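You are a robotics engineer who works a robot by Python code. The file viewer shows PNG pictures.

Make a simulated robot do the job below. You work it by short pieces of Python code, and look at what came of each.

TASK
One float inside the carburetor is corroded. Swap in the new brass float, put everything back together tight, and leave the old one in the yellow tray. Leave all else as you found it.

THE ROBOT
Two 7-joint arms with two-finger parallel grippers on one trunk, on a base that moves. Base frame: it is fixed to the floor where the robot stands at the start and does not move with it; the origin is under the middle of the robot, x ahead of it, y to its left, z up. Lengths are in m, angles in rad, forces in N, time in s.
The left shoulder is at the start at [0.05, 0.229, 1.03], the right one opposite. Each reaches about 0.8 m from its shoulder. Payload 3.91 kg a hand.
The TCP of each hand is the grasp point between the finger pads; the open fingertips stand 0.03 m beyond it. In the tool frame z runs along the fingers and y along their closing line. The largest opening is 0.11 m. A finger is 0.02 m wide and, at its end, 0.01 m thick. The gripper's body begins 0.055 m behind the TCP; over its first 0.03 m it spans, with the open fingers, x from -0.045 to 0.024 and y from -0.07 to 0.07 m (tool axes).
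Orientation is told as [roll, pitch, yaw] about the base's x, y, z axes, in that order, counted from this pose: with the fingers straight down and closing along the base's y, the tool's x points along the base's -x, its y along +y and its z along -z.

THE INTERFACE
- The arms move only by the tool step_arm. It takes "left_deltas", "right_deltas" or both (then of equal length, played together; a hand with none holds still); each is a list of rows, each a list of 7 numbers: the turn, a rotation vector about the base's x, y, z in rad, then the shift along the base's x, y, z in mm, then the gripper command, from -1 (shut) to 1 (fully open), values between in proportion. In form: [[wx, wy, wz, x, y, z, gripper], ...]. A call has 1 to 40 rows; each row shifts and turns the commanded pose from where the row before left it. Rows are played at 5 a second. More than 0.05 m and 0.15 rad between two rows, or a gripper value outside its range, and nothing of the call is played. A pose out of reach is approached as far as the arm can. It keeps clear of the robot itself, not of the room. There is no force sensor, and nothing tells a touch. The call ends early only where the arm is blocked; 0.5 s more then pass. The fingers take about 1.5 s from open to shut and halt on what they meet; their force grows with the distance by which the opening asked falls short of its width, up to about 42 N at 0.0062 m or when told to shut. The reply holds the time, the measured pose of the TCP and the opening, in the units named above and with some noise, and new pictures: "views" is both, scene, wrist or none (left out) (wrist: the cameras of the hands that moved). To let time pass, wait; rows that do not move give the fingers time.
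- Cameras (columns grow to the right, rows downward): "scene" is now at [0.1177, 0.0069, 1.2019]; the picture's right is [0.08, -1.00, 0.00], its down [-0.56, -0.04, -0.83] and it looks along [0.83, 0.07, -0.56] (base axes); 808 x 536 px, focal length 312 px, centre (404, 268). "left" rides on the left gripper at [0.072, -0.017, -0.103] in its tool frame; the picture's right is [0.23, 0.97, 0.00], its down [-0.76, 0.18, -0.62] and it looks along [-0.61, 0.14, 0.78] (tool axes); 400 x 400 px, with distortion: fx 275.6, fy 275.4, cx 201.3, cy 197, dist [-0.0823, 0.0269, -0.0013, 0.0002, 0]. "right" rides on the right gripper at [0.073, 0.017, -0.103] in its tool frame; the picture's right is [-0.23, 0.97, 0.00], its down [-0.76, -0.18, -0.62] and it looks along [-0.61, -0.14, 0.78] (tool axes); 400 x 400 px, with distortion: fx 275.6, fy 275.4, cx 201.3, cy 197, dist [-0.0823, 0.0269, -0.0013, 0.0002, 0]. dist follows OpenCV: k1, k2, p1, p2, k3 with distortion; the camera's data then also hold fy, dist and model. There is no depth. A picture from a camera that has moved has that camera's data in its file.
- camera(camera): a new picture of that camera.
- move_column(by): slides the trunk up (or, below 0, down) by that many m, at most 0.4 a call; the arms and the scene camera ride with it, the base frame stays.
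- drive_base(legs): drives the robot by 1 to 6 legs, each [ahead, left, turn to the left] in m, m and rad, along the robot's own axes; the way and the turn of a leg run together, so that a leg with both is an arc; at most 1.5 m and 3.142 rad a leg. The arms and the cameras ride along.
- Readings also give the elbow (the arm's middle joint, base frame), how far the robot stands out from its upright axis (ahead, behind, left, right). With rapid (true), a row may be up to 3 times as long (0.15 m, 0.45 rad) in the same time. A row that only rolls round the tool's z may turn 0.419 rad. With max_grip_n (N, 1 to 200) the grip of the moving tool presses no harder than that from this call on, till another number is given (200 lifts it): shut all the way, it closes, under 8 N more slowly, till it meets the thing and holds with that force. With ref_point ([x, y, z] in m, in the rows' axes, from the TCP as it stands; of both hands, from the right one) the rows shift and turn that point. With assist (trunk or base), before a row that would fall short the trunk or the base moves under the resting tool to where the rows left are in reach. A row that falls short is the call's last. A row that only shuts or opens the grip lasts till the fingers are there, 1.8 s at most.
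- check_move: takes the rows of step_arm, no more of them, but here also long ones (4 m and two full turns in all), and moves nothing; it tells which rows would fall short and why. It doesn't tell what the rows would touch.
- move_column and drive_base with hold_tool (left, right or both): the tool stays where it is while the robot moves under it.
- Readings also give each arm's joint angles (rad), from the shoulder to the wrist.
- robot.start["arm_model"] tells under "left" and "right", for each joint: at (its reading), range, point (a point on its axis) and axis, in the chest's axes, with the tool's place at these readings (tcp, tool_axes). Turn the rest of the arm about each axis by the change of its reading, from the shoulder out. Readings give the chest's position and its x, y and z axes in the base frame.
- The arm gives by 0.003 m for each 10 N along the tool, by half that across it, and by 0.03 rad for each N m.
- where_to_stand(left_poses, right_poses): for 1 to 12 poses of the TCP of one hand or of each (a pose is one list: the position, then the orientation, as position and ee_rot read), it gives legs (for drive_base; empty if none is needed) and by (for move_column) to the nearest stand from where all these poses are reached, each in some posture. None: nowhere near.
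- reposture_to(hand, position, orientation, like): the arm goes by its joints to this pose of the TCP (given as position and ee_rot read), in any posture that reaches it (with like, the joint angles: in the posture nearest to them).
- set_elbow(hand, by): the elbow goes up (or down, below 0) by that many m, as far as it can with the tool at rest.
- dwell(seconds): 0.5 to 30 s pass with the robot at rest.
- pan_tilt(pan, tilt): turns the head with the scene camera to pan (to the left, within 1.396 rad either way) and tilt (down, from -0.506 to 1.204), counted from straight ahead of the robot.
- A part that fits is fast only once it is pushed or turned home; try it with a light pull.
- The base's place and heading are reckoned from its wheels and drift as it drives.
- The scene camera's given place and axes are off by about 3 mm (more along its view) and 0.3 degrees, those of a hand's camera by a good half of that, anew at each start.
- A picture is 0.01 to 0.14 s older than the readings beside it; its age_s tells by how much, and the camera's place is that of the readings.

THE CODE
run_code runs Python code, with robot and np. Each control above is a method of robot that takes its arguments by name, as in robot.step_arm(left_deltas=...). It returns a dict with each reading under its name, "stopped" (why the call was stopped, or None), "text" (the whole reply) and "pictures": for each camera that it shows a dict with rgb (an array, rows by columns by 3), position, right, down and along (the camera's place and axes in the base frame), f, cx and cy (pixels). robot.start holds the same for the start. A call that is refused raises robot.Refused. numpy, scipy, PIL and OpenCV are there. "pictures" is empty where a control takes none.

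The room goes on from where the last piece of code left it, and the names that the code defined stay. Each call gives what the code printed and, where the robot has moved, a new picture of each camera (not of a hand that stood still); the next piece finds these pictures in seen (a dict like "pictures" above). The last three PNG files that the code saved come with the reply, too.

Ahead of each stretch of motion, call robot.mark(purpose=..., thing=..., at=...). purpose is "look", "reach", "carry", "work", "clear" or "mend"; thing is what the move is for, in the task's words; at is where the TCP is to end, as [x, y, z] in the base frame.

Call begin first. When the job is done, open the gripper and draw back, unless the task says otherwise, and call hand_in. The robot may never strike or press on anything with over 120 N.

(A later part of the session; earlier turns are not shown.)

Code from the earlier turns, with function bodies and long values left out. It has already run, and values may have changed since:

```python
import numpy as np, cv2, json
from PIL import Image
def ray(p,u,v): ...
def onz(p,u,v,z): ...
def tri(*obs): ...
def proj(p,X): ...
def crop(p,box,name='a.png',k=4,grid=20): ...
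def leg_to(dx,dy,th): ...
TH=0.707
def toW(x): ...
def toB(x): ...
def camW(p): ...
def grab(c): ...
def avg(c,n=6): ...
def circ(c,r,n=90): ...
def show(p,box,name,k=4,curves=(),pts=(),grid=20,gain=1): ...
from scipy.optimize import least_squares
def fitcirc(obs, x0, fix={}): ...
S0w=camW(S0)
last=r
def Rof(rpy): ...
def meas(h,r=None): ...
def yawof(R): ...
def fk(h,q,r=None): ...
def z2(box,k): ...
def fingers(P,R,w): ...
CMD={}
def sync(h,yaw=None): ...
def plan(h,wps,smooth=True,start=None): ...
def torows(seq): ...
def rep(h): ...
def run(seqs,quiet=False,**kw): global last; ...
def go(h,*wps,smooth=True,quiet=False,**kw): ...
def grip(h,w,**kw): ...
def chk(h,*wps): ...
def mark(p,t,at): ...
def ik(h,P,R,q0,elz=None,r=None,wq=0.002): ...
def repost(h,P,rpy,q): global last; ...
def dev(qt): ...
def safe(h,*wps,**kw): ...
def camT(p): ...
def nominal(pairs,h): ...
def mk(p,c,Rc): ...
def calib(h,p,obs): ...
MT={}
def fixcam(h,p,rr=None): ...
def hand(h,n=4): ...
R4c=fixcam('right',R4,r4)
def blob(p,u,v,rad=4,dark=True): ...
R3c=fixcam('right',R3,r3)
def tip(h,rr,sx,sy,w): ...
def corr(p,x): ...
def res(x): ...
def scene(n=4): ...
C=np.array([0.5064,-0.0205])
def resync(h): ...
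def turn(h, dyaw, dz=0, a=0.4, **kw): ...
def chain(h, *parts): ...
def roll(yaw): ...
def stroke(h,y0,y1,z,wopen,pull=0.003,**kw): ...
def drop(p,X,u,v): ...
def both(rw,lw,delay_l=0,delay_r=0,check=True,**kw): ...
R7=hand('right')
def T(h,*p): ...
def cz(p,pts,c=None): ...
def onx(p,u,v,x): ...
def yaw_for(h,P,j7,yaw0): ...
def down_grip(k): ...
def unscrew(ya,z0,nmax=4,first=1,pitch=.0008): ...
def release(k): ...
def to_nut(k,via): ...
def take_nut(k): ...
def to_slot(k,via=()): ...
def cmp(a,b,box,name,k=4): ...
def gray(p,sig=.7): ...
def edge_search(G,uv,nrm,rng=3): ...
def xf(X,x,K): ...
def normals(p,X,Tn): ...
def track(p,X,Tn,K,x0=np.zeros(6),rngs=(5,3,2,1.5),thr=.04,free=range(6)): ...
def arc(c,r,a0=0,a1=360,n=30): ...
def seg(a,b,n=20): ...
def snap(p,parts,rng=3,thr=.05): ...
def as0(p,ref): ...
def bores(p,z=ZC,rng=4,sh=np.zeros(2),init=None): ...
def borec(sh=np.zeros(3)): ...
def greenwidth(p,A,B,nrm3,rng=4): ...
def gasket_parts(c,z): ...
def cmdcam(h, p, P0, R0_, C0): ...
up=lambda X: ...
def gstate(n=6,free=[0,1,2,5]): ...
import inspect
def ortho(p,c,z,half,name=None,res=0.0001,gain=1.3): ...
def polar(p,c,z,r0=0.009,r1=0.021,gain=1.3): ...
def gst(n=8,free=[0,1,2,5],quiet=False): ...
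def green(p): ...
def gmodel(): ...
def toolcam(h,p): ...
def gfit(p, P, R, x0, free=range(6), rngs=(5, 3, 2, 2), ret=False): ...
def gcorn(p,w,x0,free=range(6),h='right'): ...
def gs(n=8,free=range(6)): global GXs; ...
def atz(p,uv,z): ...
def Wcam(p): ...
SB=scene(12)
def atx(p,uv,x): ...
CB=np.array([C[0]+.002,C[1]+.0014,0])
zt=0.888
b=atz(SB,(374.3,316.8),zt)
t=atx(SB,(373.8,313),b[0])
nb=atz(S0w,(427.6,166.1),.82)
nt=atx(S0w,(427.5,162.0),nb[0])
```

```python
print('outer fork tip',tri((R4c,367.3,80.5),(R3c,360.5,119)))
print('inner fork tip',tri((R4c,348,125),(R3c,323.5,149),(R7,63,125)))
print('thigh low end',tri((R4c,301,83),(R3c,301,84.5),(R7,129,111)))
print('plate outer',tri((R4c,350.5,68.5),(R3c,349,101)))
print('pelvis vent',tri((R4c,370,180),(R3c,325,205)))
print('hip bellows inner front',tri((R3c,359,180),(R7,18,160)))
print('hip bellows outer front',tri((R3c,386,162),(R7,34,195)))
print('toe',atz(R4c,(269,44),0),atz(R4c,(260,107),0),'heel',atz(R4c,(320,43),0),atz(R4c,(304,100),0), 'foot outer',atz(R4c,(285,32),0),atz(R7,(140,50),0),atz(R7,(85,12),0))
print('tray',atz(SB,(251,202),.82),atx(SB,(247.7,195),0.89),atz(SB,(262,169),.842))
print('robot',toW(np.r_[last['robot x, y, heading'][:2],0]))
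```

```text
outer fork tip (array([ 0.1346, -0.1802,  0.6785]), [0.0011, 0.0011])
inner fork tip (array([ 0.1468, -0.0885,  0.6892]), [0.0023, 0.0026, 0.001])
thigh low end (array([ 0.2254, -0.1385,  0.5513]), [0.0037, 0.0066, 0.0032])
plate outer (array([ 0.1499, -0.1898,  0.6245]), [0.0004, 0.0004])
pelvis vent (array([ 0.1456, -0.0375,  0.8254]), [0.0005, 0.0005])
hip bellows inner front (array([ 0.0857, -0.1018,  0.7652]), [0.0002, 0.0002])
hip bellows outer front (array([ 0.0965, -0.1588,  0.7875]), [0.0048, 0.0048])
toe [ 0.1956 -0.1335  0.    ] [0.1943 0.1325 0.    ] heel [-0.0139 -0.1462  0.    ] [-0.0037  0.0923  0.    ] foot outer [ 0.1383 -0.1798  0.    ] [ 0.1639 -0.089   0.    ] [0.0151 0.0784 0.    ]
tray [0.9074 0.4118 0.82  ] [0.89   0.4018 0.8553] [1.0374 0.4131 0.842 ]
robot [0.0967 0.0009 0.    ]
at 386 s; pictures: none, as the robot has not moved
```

```python
def fake(bx,by,hd,cz):
    c=toB([bx+.002,by,cz]); a=hd+TH
    return {'chest position':c,'chest axes':[[np.cos(a),np.sin(a),0],[-np.sin(a),np.cos(a),0],[0,0,1]]}
cb=np.array([0.665,0.82]); ct=np.array([0.826,1.083]); cu=(ct-cb)/np.linalg.norm(ct-cb); cl=np.linalg.norm(ct-cb)
def dcard(X):
    X=np.atleast_2d(X); s=np.clip((X[:,[0,2]]-cb)@cu,0,cl); q=cb+s[:,None]*cu
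    return np.sqrt(((X[:,[0,2]]-q)**2).sum(1)+(X[:,1]-np.clip(X[:,1],-.21,.223))**2)
def handpts(P,R,w=0.03):
    L=[[x,y,z] for x in(-.045,.024) for y in np.linspace(-.062,.062,5) for z in(-.055,-.085,-.115)]+[[.073+a,-.017+b,-.103+c] for a in(-.02,.025) for b in(-.02,.02) for c in(-.025,.015)]
    return P+np.array(L)@R.T
def clear(q,r):
    P,R,pts=fk('left',q,r); e,w,s=pts[3],pts[5],pts[1]
    t=np.linspace(0,1,30)[:,None]
    return dcard(w+(e-w)*t).min()-.035, dcard(w+(P-w)*t*.5).min()-.04, dcard(handpts(P,R)).min()
def tipP(tip,R): return np.array(tip)-R@[0,0,.03]
NF=np.array([0.955,0.087,0.847]); TR=np.array([0.965,0.35,0.852])
qL=np.array(last['left_joint angles'])
for L in(40,45,50):
  Rb=Rof([0,np.radians(L),-np.pi]); qb,e,el=ik('left',tipP([C[0],C[1]+.063,.897],Rb),Rb,qL+[0,0,0,0,0,.6,-3.1]); print('L',L,'bowl',np.round(qb,2),round(e,4),np.round(el,2))
  for phi in(-45,-55,-65):
    for by in(0.22,0.30,0.38):
      r=fake(0.205,by,np.radians(-30),1.19); R=Rof([0,np.radians(L),-np.pi+np.radians(phi)])
      q,e,el=ik('left',tipP(NF,R),R,qb,r=r)
      print('  ',phi,by,round(e,4),np.round(q,2),np.round(el,2),np.round(clear(q,r),3))
```

```text
L 40 bowl [ 0.93  0.44 -1.48  2.2   0.28 -1.77 -1.6 ] 0.0 [0.38 0.34 1.02]
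   -45 0.22 0.0 [ 1.1   0.57 -1.23  0.96  1.12 -0.71 -3.  ] [0.65 0.4  1.07] [-0.016  0.02   0.076]
   -45 0.3 0.0005 [ 1.33  0.29 -1.77  0.62  1.56 -0.53 -3.  ] [0.65 0.39 1.11] [-0.021  0.019  0.076]
   -45 0.38 0.027 [ 1.28 -0.02 -1.79  0.23  1.57 -0.43 -3.  ] [0.61 0.38 1.1 ] [-0.029 -0.     0.067]
   -55 0.22 0.0133 [ 1.42  0.58 -1.96  0.98  1.57 -0.39 -3.  ] [0.67 0.39 1.14] [-0.016  0.021  0.079]
   -55 0.3 0.0174 [ 1.37  0.33 -1.89  0.71  1.57 -0.43 -3.  ] [0.66 0.4  1.12] [-0.016  0.017  0.078]
   -55 0.38 0.0377 [ 1.31  0.05 -1.88  0.36  1.57 -0.38 -3.  ] [0.62 0.4  1.1 ] [-0.021  0.002  0.068]
   -65 0.22 0.0299 [ 1.49  0.57 -2.13  1.02  1.57 -0.27 -3.  ] [0.67 0.39 1.16] [-0.014  0.019  0.079]
   -65 0.3 0.034 [ 1.41  0.35 -2.02  0.77  1.57 -0.33 -3.  ] [0.66 0.41 1.13] [-0.012  0.016  0.076]
   -65 0.38 0.0516 [ 1.33  0.09 -1.98  0.45  1.57 -0.31 -3.  ] [0.63 0.41 1.11] [-0.014  0.003  0.066]
L 45 bowl [ 0.88  0.44 -1.5   2.21  0.13 -1.78 -1.61] 0.0 [0.37 0.34 1.01]
   -45 0.22 0.0 [ 1.01  0.59 -1.13  1.02  1.01 -0.64 -2.97] [0.64 0.41 1.06] [-0.01   0.018  0.078]
   -45 0.3 0.0 [ 1.11  0.33 -1.17  0.72  1.   -0.62 -3.  ] [0.64 0.41 1.06] [-0.011  0.018  0.078]
   -45 0.38 0.0185 [ 1.27 -0.01 -1.79  0.24  1.57 -0.37 -3.  ] [0.61 0.39 1.09] [-0.024  0.004  0.071]
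   -55 0.22 0.0107 [ 1.41  0.61 -1.99  1.01  1.57 -0.27 -3.  ] [0.67 0.4  1.14] [-0.005  0.024  0.081]
   -55 0.3 0.0134 [ 1.36  0.37 -1.91  0.75  1.57 -0.33 -3.  ] [0.66 0.41 1.12] [-0.005  0.021  0.08 ]
   -55 0.38 0.0311 [ 1.29  0.07 -1.88  0.38  1.57 -0.31 -3.  ] [0.62 0.41 1.1 ] [-0.013  0.007  0.07 ]
   -65 0.22 0.0276 [ 1.48  0.6  -2.15  1.04  1.57 -0.16 -3.  ] [0.67 0.4  1.15] [-0.003  0.023  0.079]
   -65 0.3 0.0308 [ 1.4   0.38 -2.04  0.8   1.57 -0.23 -3.  ] [0.66 0.41 1.13] [-0.001  0.021  0.077]
   -65 0.38 0.0465 [ 1.32  0.11 -1.98  0.47  1.57 -0.24 -3.  ] [0.63 0.42 1.11] [-0.005  0.009  0.068]
L 50 bowl [ 0.83  0.44 -1.53  2.22 -0.02 -1.78 -1.62] 0.0 [0.36 0.34 1.  ]
   -45 0.22 0.0 [ 1.05  0.65 -1.3   1.07  0.99 -0.48 -2.83] [0.65 0.43 1.07] [-0.004  0.018  0.08 ]
   -45 0.3 0.0 [ 1.08  0.37 -1.2   0.8   0.93 -0.51 -2.9 ] [0.64 0.42 1.06] [-0.004  0.018  0.08 ]
   -45 0.38 0.0111 [ 1.25  0.01 -1.79  0.26  1.57 -0.3  -3.  ] [0.61 0.39 1.09] [-0.017  0.009  0.074]
   -55 0.22 0.0084 [ 1.4   0.63 -2.01  1.03  1.57 -0.15 -3.  ] [0.67 0.41 1.14] [0.005 0.027 0.081]
   -55 0.3 0.0103 [ 1.34  0.4  -1.92  0.78  1.57 -0.22 -3.  ] [0.66 0.42 1.12] [0.006 0.025 0.08 ]
   -55 0.38 0.0256 [ 1.28  0.09 -1.88  0.41  1.57 -0.23 -3.  ] [0.63 0.41 1.09] [-0.004  0.012  0.072]
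   -65 0.22 0.0257 [ 1.46  0.61 -2.17  1.04  1.57 -0.04 -3.  ] [0.67 0.41 1.15] [0.007 0.028 0.08 ]
   -65 0.3 0.0282 [ 1.38  0.4  -2.05  0.82  1.57 -0.13 -3.  ] [0.66 0.42 1.13] [0.01  0.026 0.078]
   -65 0.38 0.0425 [ 1.3   0.13 -1.99  0.49  1.57 -0.16 -3.  ] [0.63 0.42 1.1 ] [0.005 0.014 0.07 ]
at 386 s; pictures: none, as the robot has not moved
```

```python
UA,FA=0.3106,0.3007
def hipx(hd):
    pts=np.array([[.05,.195],[-.10,.195],[.08,.06],[.08,-.06],[.05,-.195]]); return (pts[:,0]*np.cos(hd)-pts[:,1]*np.sin(hd)).max()
def elbows(S,W):
    d=np.linalg.norm(W-S); 
    if d>0.598: return None
    u=(W-S)/d; a=(UA**2-FA**2+d*d)/(2*d); rr=np.sqrt(UA**2-a*a); l=np.cross([0,0,1],u); l/=np.linalg.norm(l); v=np.cross(u,l)
    return [S+a*u+rr*(np.cos(t)*l+np.sin(t)*v) for t in np.radians([-60,-30,0,30])],d
t=np.linspace(0,1,30)[:,None]
for cz in(1.19,1.12):
  for L in(45,50,55,60):
    for phi in(-50,-60,-70,-80):
      R=Rof([0,-np.radians(L),np.radians(phi)]); P=tipP(NF,R); W=P-R@[0,0,.19]
      row=[]
      for sy in(0.40,0.46,0.52):
        e=elbows(np.array([.365,sy,cz]),W)
        row.append('---' if e is None else f"{e[1]:.3f}"+str([int(1000*(dcard(W+(E-W)*t).min()-.035)) for E in e[0]]))
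      print(cz,L,phi,np.round(W,3),row,int(1000*dcard(handpts(P,R)).min()),round(handpts(P,R)[:,2].min(),3))
```

```text
1.19 45 -50 [0.855 0.206 1.003] ['0.559[-6, 0, 0, -6]', '0.583[-5, 0, -1, -6]', '---'] 82 0.861
1.19 45 -60 [0.877 0.222 1.003] ['0.574[10, 17, 17, 11]', '0.595[11, 15, 15, 11]', '---'] 87 0.861
1.19 45 -70 [0.902 0.233 1.003] ['0.593[21, 28, 29, 24]', '---', '---'] 92 0.861
1.19 45 -80 [0.928 0.24  1.003] ['---', '---', '---'] 100 0.861
1.19 50 -50 [0.847 0.216 0.988] ['0.554[0, 7, 7, 2]', '0.576[2, 7, 7, 2]', '---'] 81 0.848
1.19 50 -60 [0.871 0.233 0.988] ['0.569[20, 27, 27, 22]', '0.590[22, 26, 26, 22]', '---'] 85 0.848
1.19 50 -70 [0.897 0.245 0.988] ['0.590[33, 40, 40, 35]', '---', '---'] 92 0.848
1.19 50 -80 [0.926 0.253 0.988] ['---', '---', '---'] 102 0.848
1.19 55 -50 [0.839 0.225 0.973] ['0.550[8, 14, 14, 9]', '0.572[10, 15, 15, 10]', '---'] 79 0.834
1.19 55 -60 [0.865 0.243 0.973] ['0.567[29, 36, 36, 31]', '0.586[32, 36, 36, 32]', '---'] 85 0.834
1.19 55 -70 [0.893 0.256 0.973] ['0.589[43, 50, 51, 46]', '---', '---'] 93 0.834
1.19 55 -80 [0.924 0.264 0.973] ['---', '---', '---'] 104 0.834
1.19 60 -50 [0.833 0.233 0.957] ['0.548[15, 21, 21, 17]', '0.570[17, 22, 22, 18]', '0.596[17, 20, 19, 16]'] 78 0.821
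1.19 60 -60 [0.86  0.252 0.957] ['0.567[37, 44, 45, 40]', '0.585[40, 45, 45, 41]', '---'] 85 0.821
1.19 60 -70 [0.89  0.266 0.957] ['0.590[52, 59, 60, 55]', '---', '---'] 95 0.821
1.19 60 -80 [0.922 0.275 0.957] ['---', '---', '---'] 107 0.821
1.12 45 -50 [0.855 0.206 1.003] ['0.540[0, 6, 5, -1]', '0.564[2, 7, 5, 0]', '0.594[0, 2, 2, -1]'] 82 0.861
1.12 45 -60 [0.877 0.222 1.003] ['0.555[18, 25, 24, 17]', '0.577[20, 25, 24, 18]', '---'] 87 0.861
1.12 45 -70 [0.902 0.233 1.003] ['0.574[31, 39, 39, 32]', '0.594[33, 38, 37, 32]', '---'] 92 0.861
1.12 45 -80 [0.928 0.24  1.003] ['0.597[35, 43, 43, 38]', '---', '---'] 100 0.861
1.12 50 -50 [0.847 0.216 0.988] ['0.532[7, 13, 12, 5]', '0.556[9, 14, 13, 7]', '0.585[8, 11, 11, 6]'] 81 0.848
1.12 50 -60 [0.871 0.233 0.988] ['0.549[27, 34, 34, 27]', '0.570[30, 35, 34, 29]', '0.596[28, 32, 31, 27]'] 85 0.848
1.12 50 -70 [0.897 0.245 0.988] ['0.570[43, 51, 50, 44]', '0.589[45, 51, 50, 45]', '---'] 92 0.848
1.12 50 -80 [0.926 0.253 0.988] ['0.594[48, 56, 56, 50]', '---', '---'] 102 0.848
1.12 55 -50 [0.839 0.225 0.973] ['0.526[14, 20, 19, 13]', '0.549[16, 20, 20, 15]', '0.577[16, 19, 19, 15]'] 79 0.834
1.12 55 -60 [0.865 0.243 0.973] ['0.544[36, 43, 43, 37]', '0.564[39, 44, 44, 38]', '0.590[39, 42, 42, 38]'] 85 0.834
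1.12 55 -70 [0.893 0.256 0.973] ['0.567[53, 61, 61, 55]', '0.585[56, 62, 62, 56]', '---'] 93 0.834
1.12 55 -80 [0.924 0.264 0.973] ['0.593[58, 67, 68, 62]', '---', '---'] 104 0.834
1.12 60 -50 [0.833 0.233 0.957] ['0.523[21, 26, 26, 21]', '0.545[23, 27, 27, 22]', '0.572[24, 27, 26, 22]'] 78 0.821
1.12 60 -60 [0.86  0.252 0.957] ['0.542[45, 51, 51, 46]', '0.561[48, 53, 53, 47]', '0.586[48, 52, 51, 47]'] 85 0.821
1.12 60 -70 [0.89  0.266 0.957] ['0.566[62, 71, 71, 65]', '0.583[66, 72, 72, 67]', '---'] 95 0.821
1.12 60 -80 [0.922 0.275 0.957] ['0.594[68, 76, 77, 71]', '---', '---'] 107 0.821
at 386 s; pictures: none, as the robot has not moved
```

```python
tc=toolcam('right',R3c)
for uv in ((252.5,126.5),(262,123.5),(270,125),(274,130),(281.3,148),(293,148.5),(302,167),(311,182),(320,200),(326.5,211.5),(281.5,220)):
    o_,d_=ray(tc,*uv); X=o_+d_*(0.0097-o_[0])/d_[0]; print(uv,np.round(X*1000,1))
Lh_=hand('left',2); Image.fromarray(Lh_['rgb']).resize((800,800)).save('a.png')
for L in (40,50):
    R=Rof([0,-np.radians(L),0]); P=tipP([C[0],C[1]+.063,.897],R)
    q=plan('left',[dict(p=P+[0,0,.07],pitch=-np.radians(L),yaw=0,v=.1,a=.3),dict(p=P,v=.05)],False)
    print(L,np.round(P,4),robot.check_move(left_deltas=torows(q))['text'][:500])
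```

```text
(252.5, 126.5) [ 9.7 28.8 30.3]
(262, 123.5) [ 9.7 34.  31.5]
(270, 125) [ 9.7 37.5 27.9]
(274, 130) [ 9.7 38.2 21.6]
(281.3, 148) [ 9.7 37.6  3.4]
(293, 148.5) [ 9.7 42.1  1.1]
(302, 167) [  9.7  41.8 -13.6]
(311, 182) [  9.7  42.1 -23.8]
(320, 200) [  9.7  42.  -34.1]
(326.5, 211.5) [  9.7  42.1 -39.9]
(281.5, 220) [  9.7  27.8 -40.3]
40 [0.4871 0.0425 0.92  ] every row is in reach
50 [0.4834 0.0425 0.9163] every row is in reach
at 386 s; pictures: scene, a.png
```

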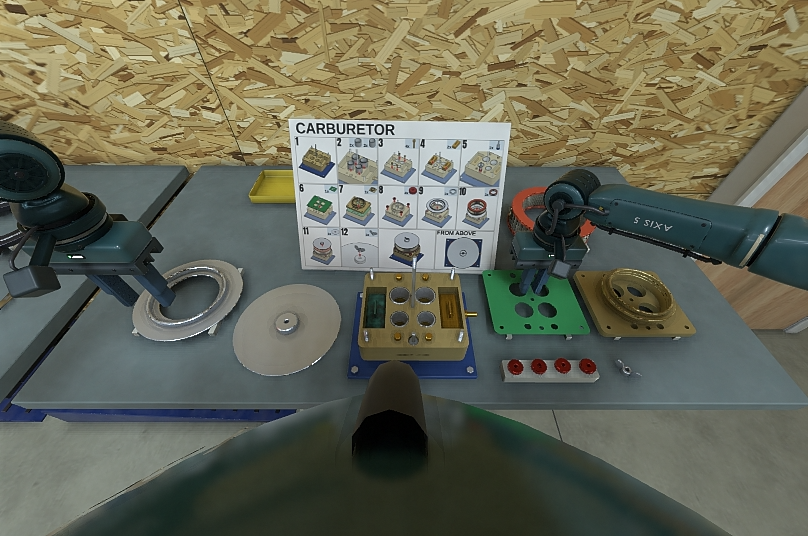

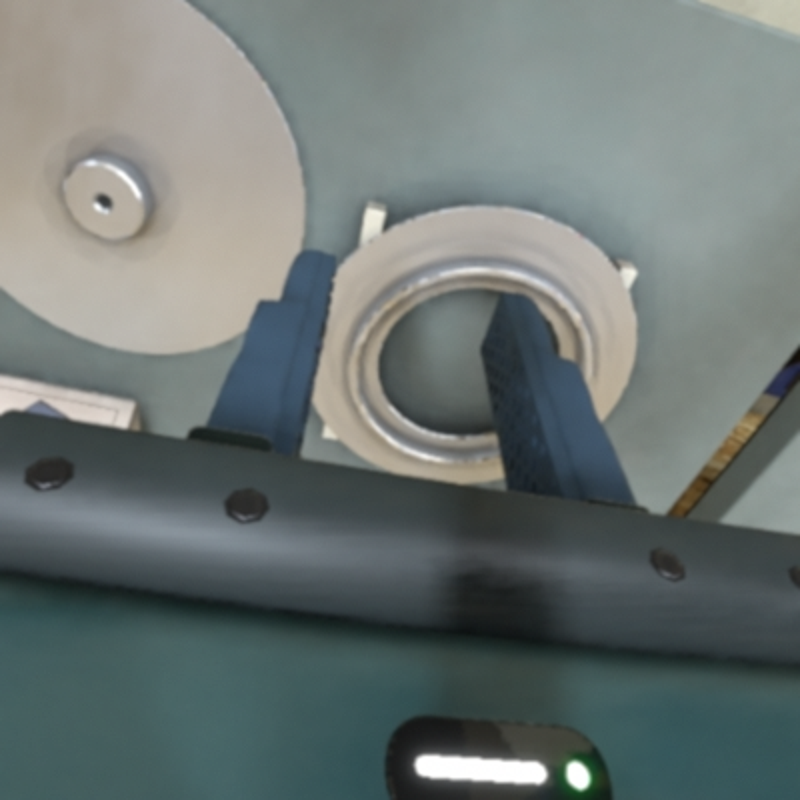

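```python
mark('carry','gasket',[0.587,-0.255,0.858])
go('right',dict(z=0.864,v=0.008),dict(z=0.858,v=0.003))
GASrest=CMD['right'].copy(); GasDown=hand('right',4)
mark('clear','gasket',[0.56,-0.27,0.97])
grip('right',0.026); GasRel=hand('right',4)
LF=np.radians(50); RF=Rof([0,-LF,0])
tip0=np.array([C[0],C[1]+.063,.897])
Ppre=tipP(tip0+[0,0,0.045],RF)
mark('reach','corroded float',Ppre)
both([dict(z=0.90,v=0.02),dict(p=[0.56,-0.27,0.97],pitch=0,v=0.02)],
     [dict(p=[0.475,0.13,1.0],pitch=-LF*.85,yaw=0,w=0.012,v=0.035,a=.12),dict(p=Ppre,pitch=-LF,w=0.009,v=0.025)],max_grip_n=200)
F0=hand('left',8); Image.fromarray(F0['rgb']).resize((800,800),Image.LANCZOS).save('a.png')
Sx=scene(6); show(Sx,(330,235,470,375),'b.png',7,gain=1.3)
cmp(GasDown,GasRel,(0,0,400,240),'c.png',2)
```

```text
right t=387.7 P=[ 0.586  -0.2552  0.8591] err_mm=[-2.  -0.7  1.1] yaw=0.000 rerr=[-0.002  0.002 -0.002] w=0.0141 j7=-2.393 
right t=388.3 P=[ 0.5857 -0.2549  0.8574] err_mm=[-2.3 -0.4 -0.6] yaw=0.000 rerr=[-0.002  0.002 -0.002] w=0.0259 j7=-2.393 
right t=391.3 P=[ 0.5584 -0.2704  0.9689] err_mm=[-1.6 -0.4 -1.1] yaw=0.000 rerr=[-0.002  0.002 -0.001] w=0.0259 j7=-2.321 
left t=391.3 P=[0.4828 0.0422 0.962 ] err_mm=[-0.6 -0.3  0.7] yaw=0.000 rerr=[0.004 0.003 0.003] w=0.0093 j7=1.569
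at 391 s; pictures: scene, right, left, a.png, b.png, c.png
```

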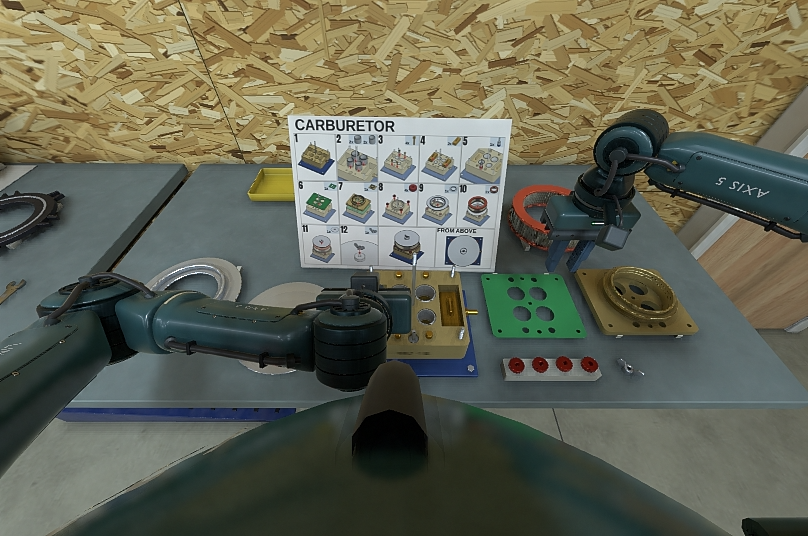

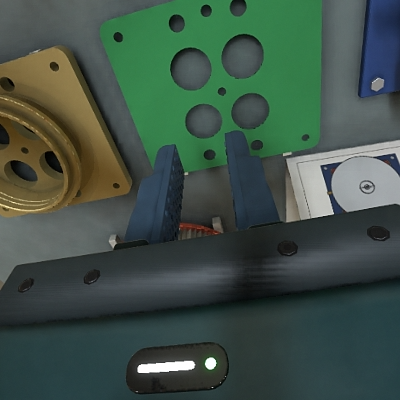

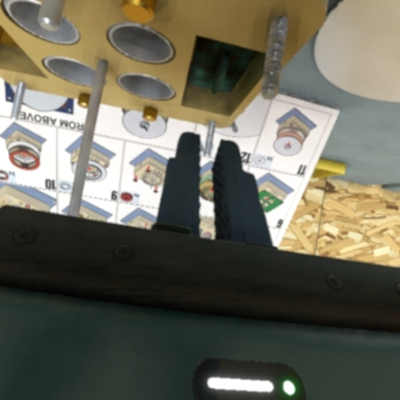

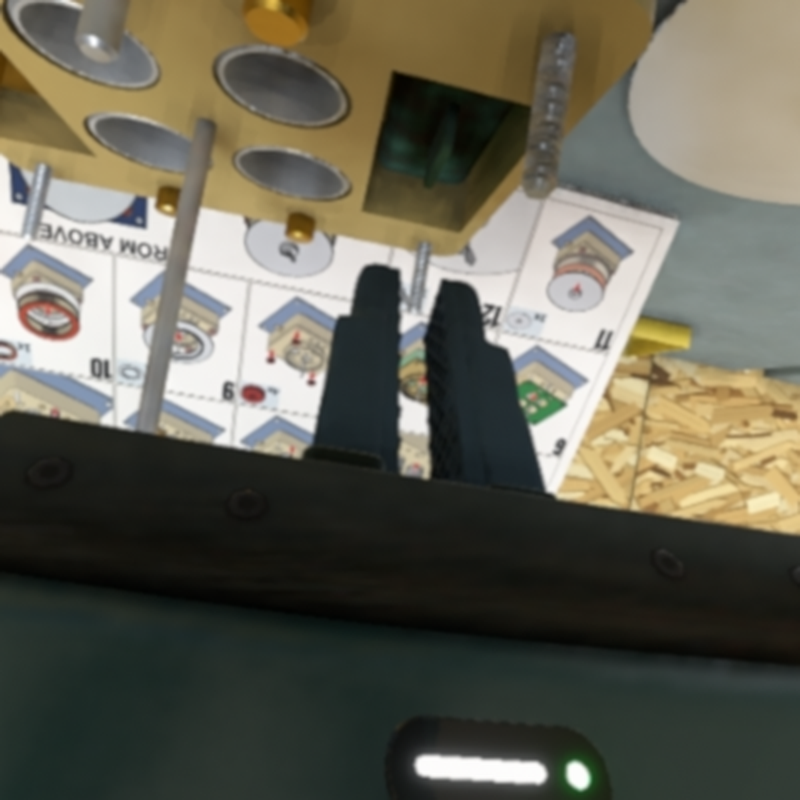

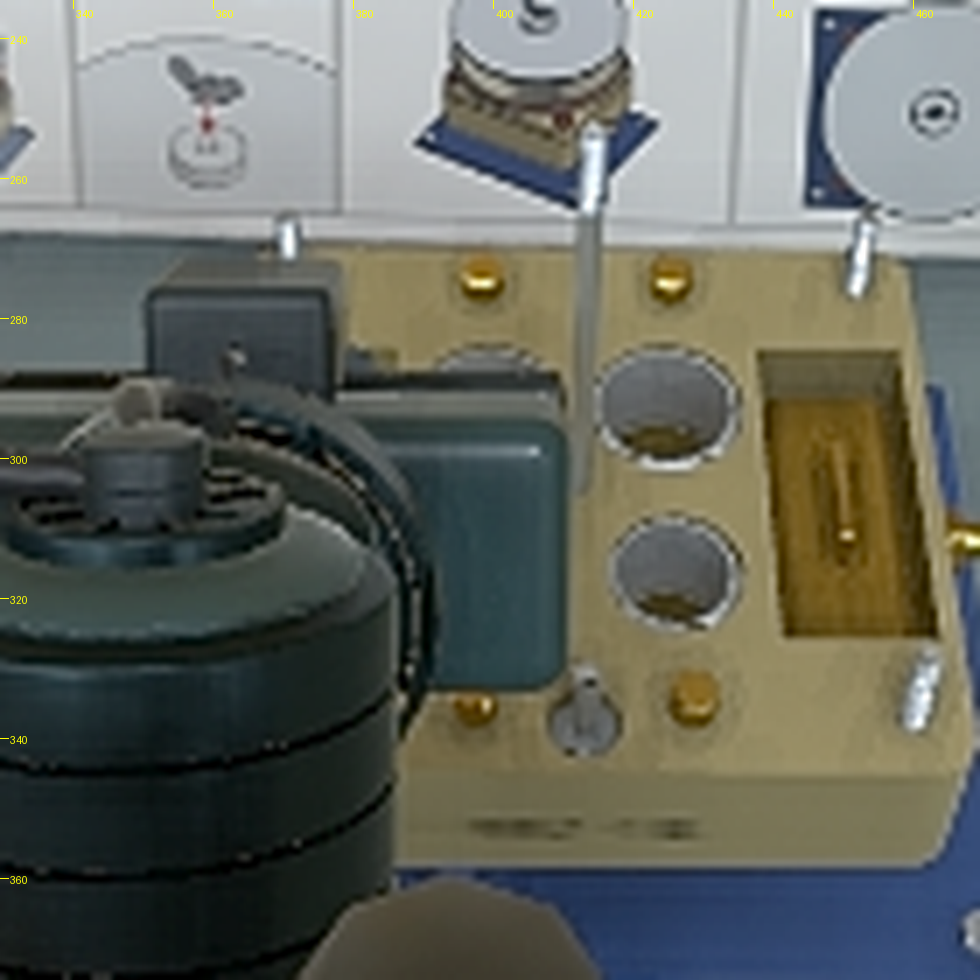

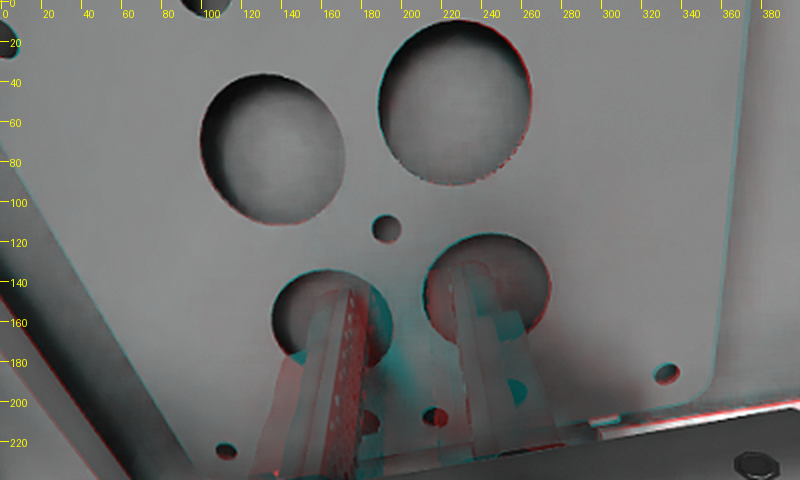

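```python
def rect(cx,cy,a,b,z): return [[cx-a,cy-b,z],[cx+a,cy-b,z],[cx+a,cy+b,z],[cx-a,cy+b,z],[cx-a,cy-b,z]]
def cring(cx,cy,r,z): return [[cx+r*np.cos(t),cy+r*np.sin(t),z] for t in np.linspace(0,2*np.pi,40)]
def carbcurves(c,dz=0):
    z=.904+dz; L=[rect(c[0],c[1]+s*.063,.0413,.0175,z) for s in(1,-1)]
    L+=[cring(c[0]-.024,c[1]+s*.022,.0155,z) for s in(1,-1)]+[cring(c[0]+.024,c[1]+s*.022,.019,z) for s in(1,-1)]
    L+=[[[c[0]+a*.062,c[1]+b*.072,z],[c[0]+a*.062,c[1]+b*.072,z+.028]] for a in(1,-1) for b in(1,-1)]+[[[c[0],c[1],z],[c[0],c[1],z+.12]]]
    return L
tabc=lambda c,dz=0:[[[c[0]-.0145,c[1]+.063,.888+dz],[c[0]-.0145,c[1]+.063,.900+dz],[c[0]+.0145,c[1]+.063,.900+dz],[c[0]+.0145,c[1]+.063,.888+dz]]]
show(F0,(90,0,300,170),'a.png',6,curves=carbcurves(C)+tabc(C),gain=1.7,grid=10)
show(F0,(170,20,290,160),'b.png',8,gain=2.0,grid=10)
print(F0['position'],MT['left'][0])
```

```text
[0.3598 0.0232 0.9728] [ 0.0711 -0.0187 -0.1011]
at 391 s; pictures: a.png, b.png
```

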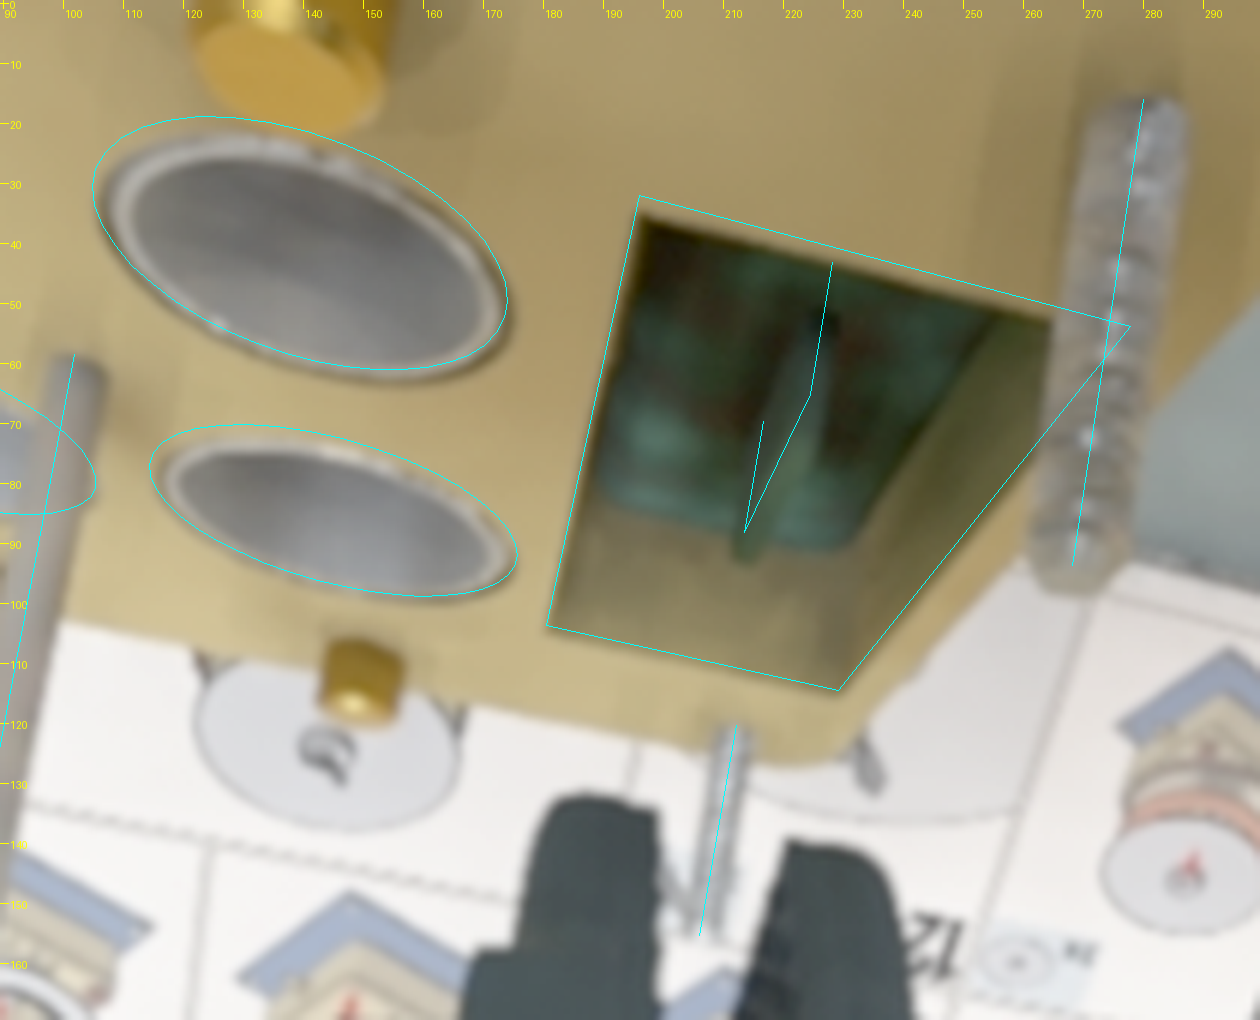

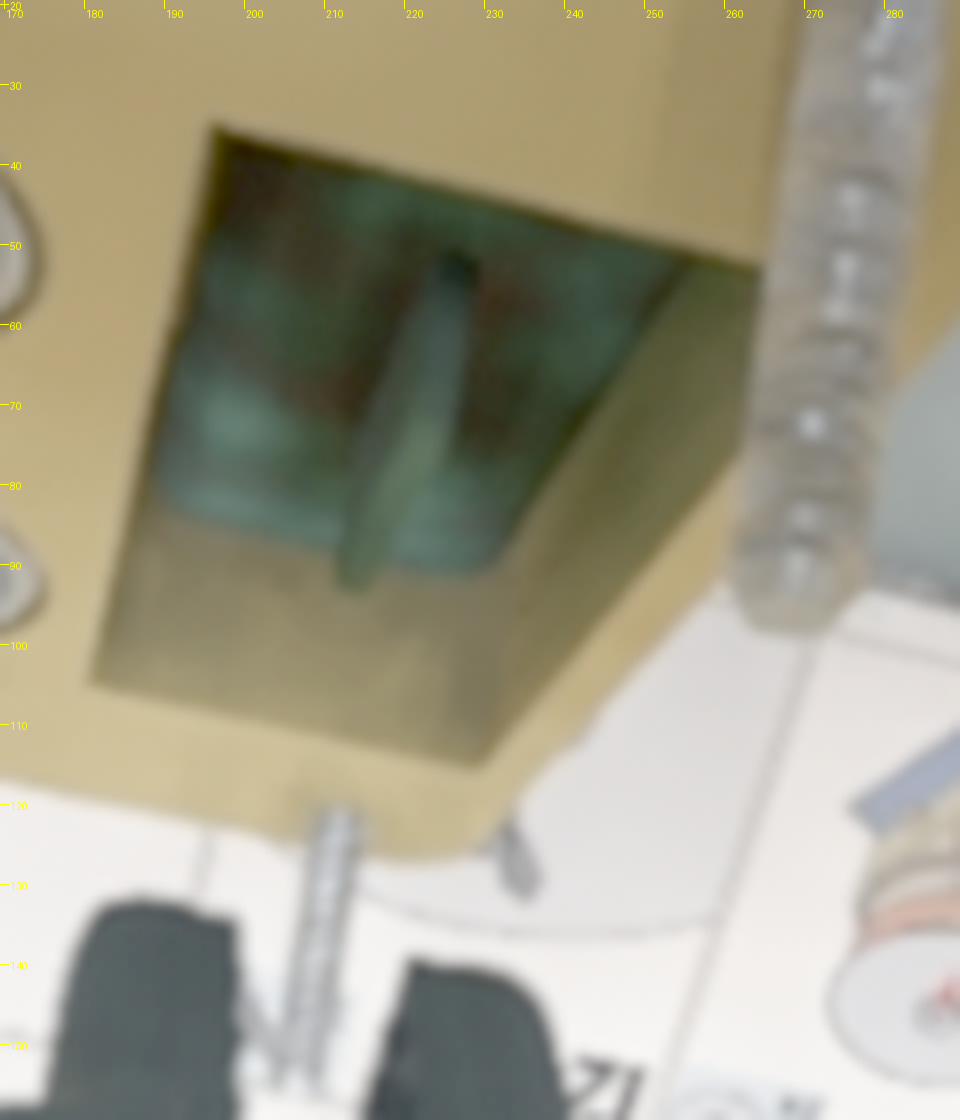

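```python
SBc=dict(SB); SBc['position']=SB['position']-np.array([0.002,0.0014,0])
F0c=dict(F0); 
# align hand picture to the bowl corners
obs=[((195.4,34.2),(-.0413,.0455)),((180.0,104.4),(.0413,.0455)),((228.7,115.0),(.0413,.0805))]
def r_(d): 
    return np.concatenate([proj(F0,np.array([[C[0]+a+d[0],C[1]+b+d[1],.904+d[2]]]))[0]-uv for uv,(a,b) in obs])
o_=least_squares(r_,[0,0,0],x_scale=.001); print('carb offset in left frame',o_.x*1000,o_.fun)
F0c['position']=F0['position']-o_.x
for nm,a,b in (('near base',(226,51.5),(374.3,316.8)),('near top',(222,71.5),(373.8,313)),('far top',(213.2,92),(374.4,299)),('float far edge',(210,88),(376,293))):
    X,e=tri((F0c,*a),(SBc,*b)); print(nm,np.round((X-[C[0],C[1],0])*1000,1),e)
P,R=meas('left'); print(P, P+R@[0,0,.03], P+R@[.01,0,.031])
```

```text
carb offset in left frame [ 1.3736 -0.1312  0.0378] [-0.1178 -0.0519  0.2929 -0.0198 -0.0926  0.1101]
near base [-13.7  63.3 891.3] [0.0003, 0.0003]
near top [-13.2  63.2 902. ] [0.0004, 0.0004]
far top [ 16.2  64.1 900.9] [0.0004, 0.0004]
float far edge [ 37.8  63.7 889.2] [0.0001, 0.0001]
[0.4828 0.0422 0.962 ] [0.5058 0.0423 0.9427] [0.5001 0.0423 0.9344]
at 391 s; pictures: none, as the robot has not moved
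```

```python
c=CMD['left'].copy(); tgt=c[:3]+[0.0093,0.0005,-0.043]
mark('reach','corroded float',tgt)
go('left',dict(p=tgt+[0,0,0.022],v=0.012),dict(p=tgt,v=0.006))
F1=hand('left',8)
show(F1,(90,70,330,240),'a.png',5,curves=carbcurves(C+[.0014,-.0001]),gain=1.9,grid=10)
```

```text
left t=393.3 P=[0.4934 0.0426 0.9183] err_mm=[ 0.7 -0.4  0. ] yaw=0.000 rerr=[0.003 0.005 0.001] w=0.0093 j7=1.599
at 393 s; pictures: scene, left, a.png
```

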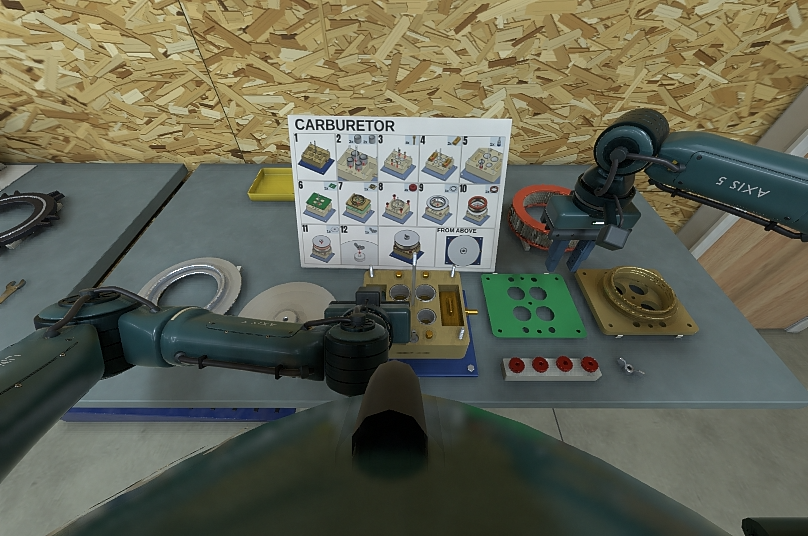

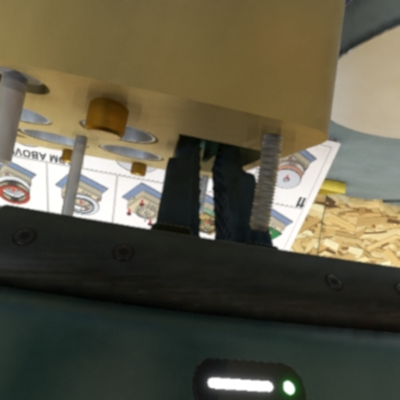

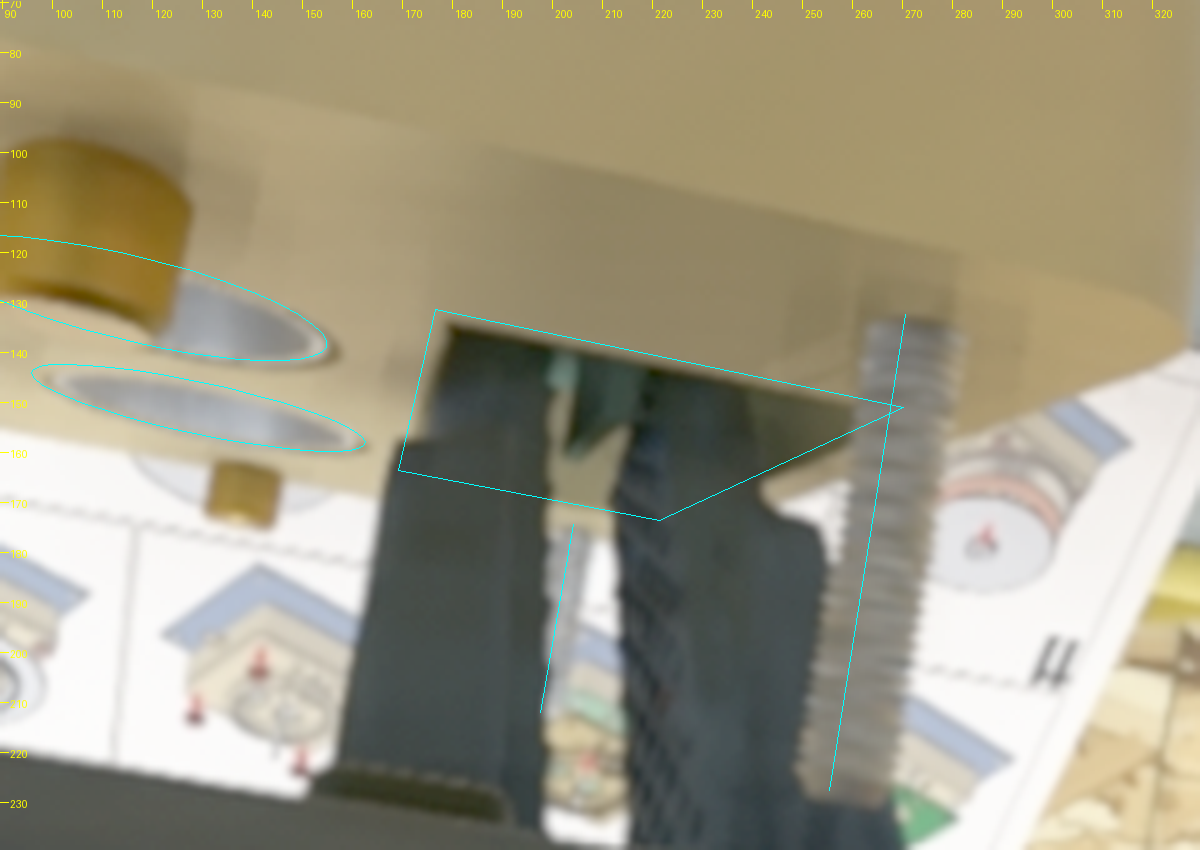

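```python
grip('left',0.0,max_grip_n=25)
FLpose=CMD['left'].copy(); F2=hand('left',6)
mark('carry','corroded float',FLpose[:3]+[0,0,.075])
assert last['left_width']>0.0008
go('left',dict(d=[0,0,0.036],v=0.007),dict(d=[0,0,0.034],v=0.015))
F3=hand('left',8); Image.fromarray(F3['rgb']).resize((800,800),Image.LANCZOS).save('a.png')
show(F3,(130,20,310,200),'b.png',6,gain=1.9,grid=10)
```

```text
left t=394.3 P=[0.4935 0.0427 0.9183] err_mm=[ 0.8 -0.3  0. ] yaw=0.000 rerr=[0.003 0.005 0.004] w=0.002 j7=1.599 
left t=397.4 P=[0.4922 0.0433 0.9885] err_mm=[-0.5  0.3  0.2] yaw=0.000 rerr=[0.003 0.003 0.   ] w=0.002 j7=1.543
at 397 s; pictures: scene, left, a.png, b.png
```

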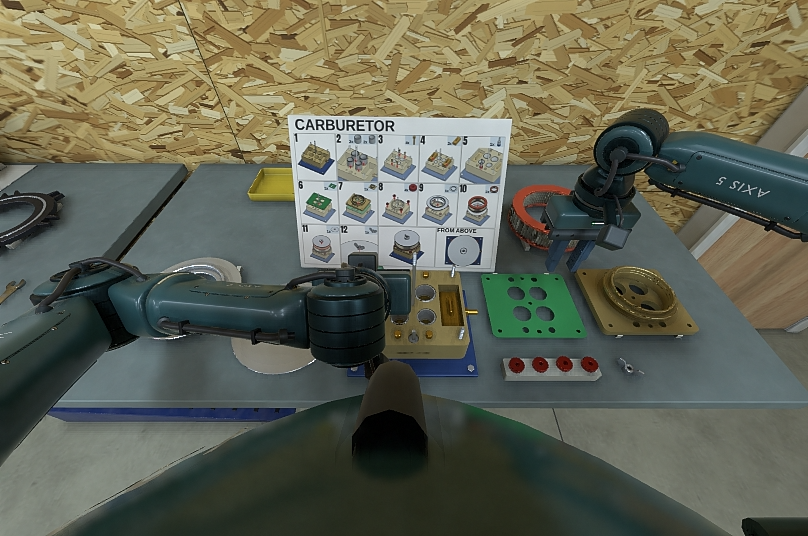

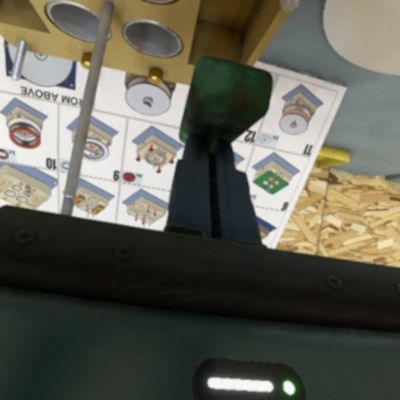

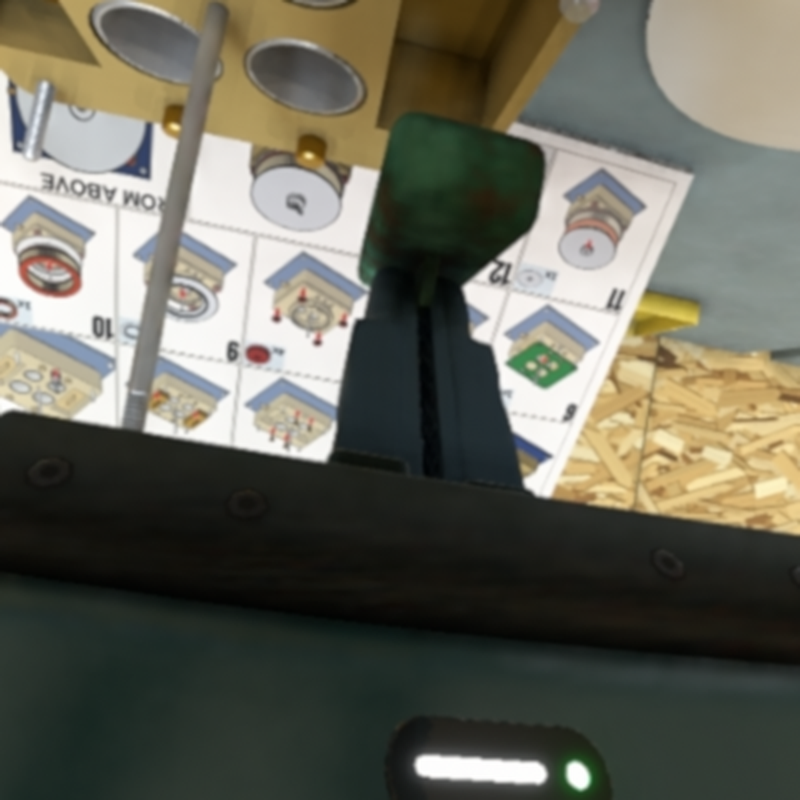

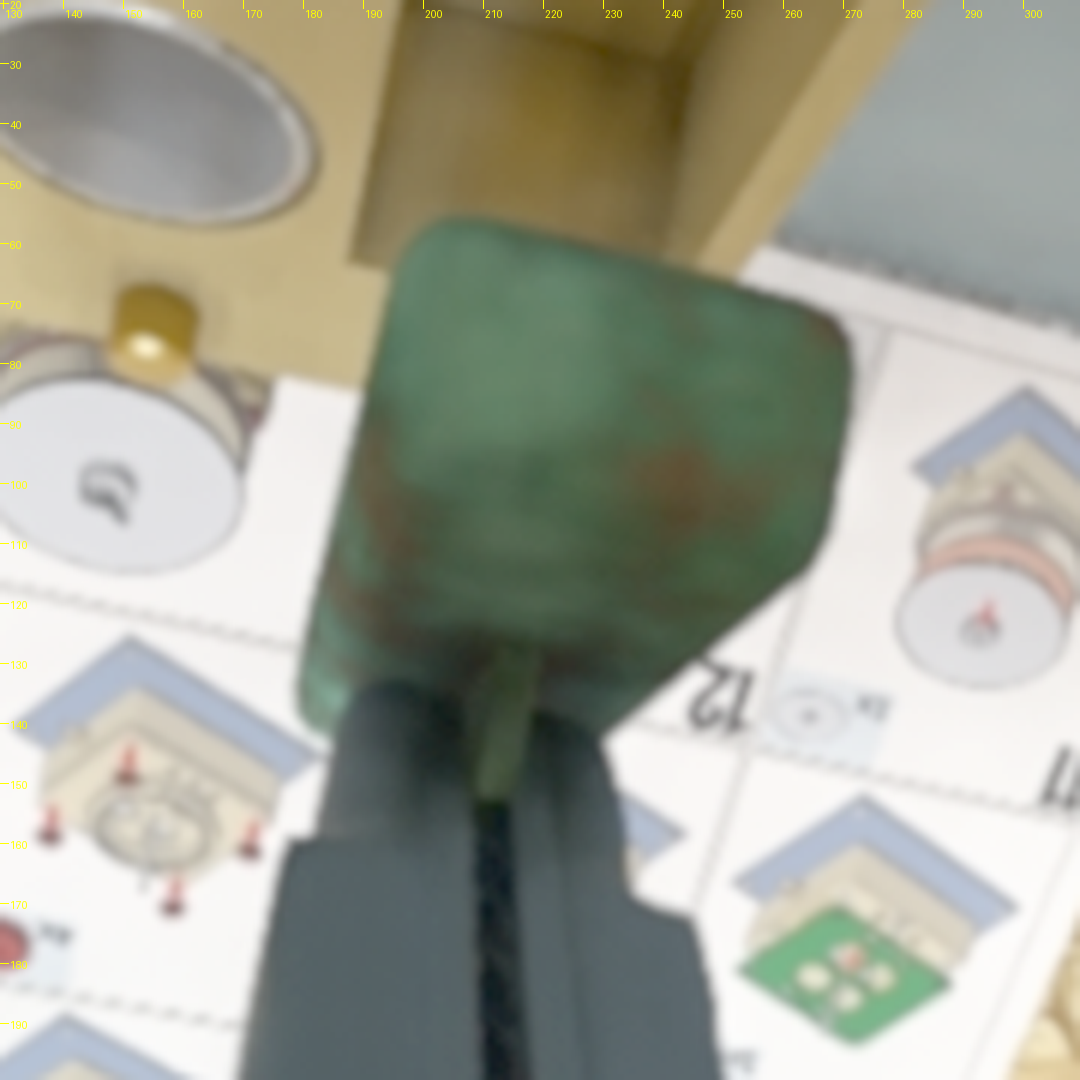

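```python
Rr_=Rof([0,-LF,np.radians(30)]); Pr=tipP([0.489,0.587,0.97],Rr_)
mark('carry','corroded float',Pr)
safe('left',dict(d=[0,0.05,0.022],v=0.025),dict(p=Pr,yaw=np.radians(30),v=0.048))
SREF=scene(16); REF_last=dict(last)
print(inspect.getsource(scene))
print('edge',[np.round(atz(SREF,(u,v),.82),3) for u,v in ((100,402),(300,402.5),(600,403))])
show(SREF,(60,370,420,430),'a.png',4,grid=10)
print(last['robot x, y, heading'],last['chest position'],last['stands out'])
```

```text
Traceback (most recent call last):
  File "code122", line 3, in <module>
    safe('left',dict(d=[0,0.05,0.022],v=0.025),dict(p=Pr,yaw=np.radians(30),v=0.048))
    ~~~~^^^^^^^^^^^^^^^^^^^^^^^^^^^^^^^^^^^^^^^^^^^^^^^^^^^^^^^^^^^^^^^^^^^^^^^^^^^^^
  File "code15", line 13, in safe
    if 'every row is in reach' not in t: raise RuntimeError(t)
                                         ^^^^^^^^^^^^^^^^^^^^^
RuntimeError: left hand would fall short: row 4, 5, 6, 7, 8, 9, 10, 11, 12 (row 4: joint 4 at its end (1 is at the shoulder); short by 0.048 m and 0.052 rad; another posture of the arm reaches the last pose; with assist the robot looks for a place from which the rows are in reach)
at 397 s; pictures: scene
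```

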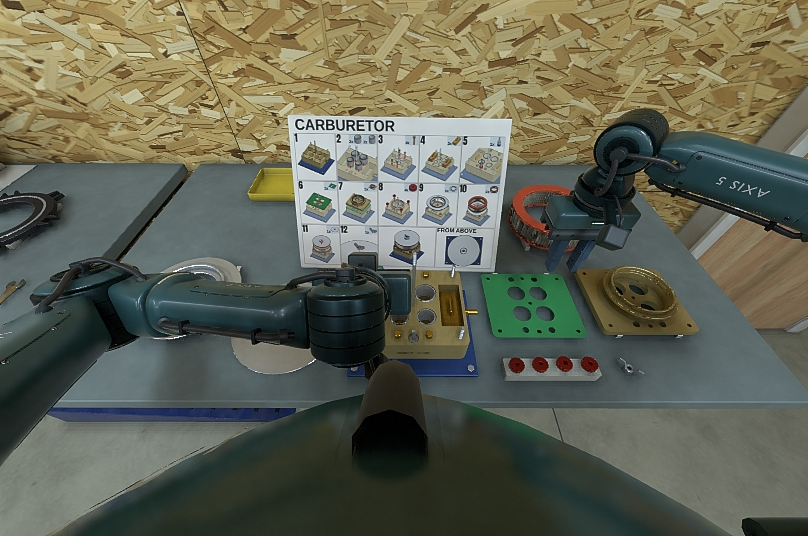

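```python
Pr=tipP([0.51,0.575,0.965],Rr_)
mark('carry','corroded float',Pr)
safe('left',dict(p=[0.515,0.085,1.005],v=0.025),dict(p=[0.57,0.19,1.0],yaw=0.1,v=0.04),dict(p=[0.575,0.38,0.99],yaw=0.3,v=0.048),dict(p=Pr,yaw=np.radians(30),v=0.048))
SREF=scene(16); REF_last=dict(last)
print('edge',[np.round(atz(SREF,(u,v),.82),3) for u,v in ((100,402),(300,402.5),(600,403))])
show(SREF,(60,370,420,430),'a.png',4,grid=10)
print(last['robot x, y, heading'],last['chest position'],last['stands out'])
```

```text
left t=401.3 P=[0.4881 0.5633 0.9837] err_mm=[-2.  -0.2 -0.6] yaw=0.524 rerr=[-0.001  0.001  0.001] w=0.002 j7=1.401 
edge [array([0.376, 0.477, 0.82 ]), array([0.375, 0.159, 0.82 ]), array([ 0.374, -0.316,  0.82 ])]
[0.9191, -0.6164, 0.716] [0.9224, -0.6181, 1.1855] [0.508, 0.295, 0.6, 0.538]
at 401 s; pictures: scene, left, a.png
```

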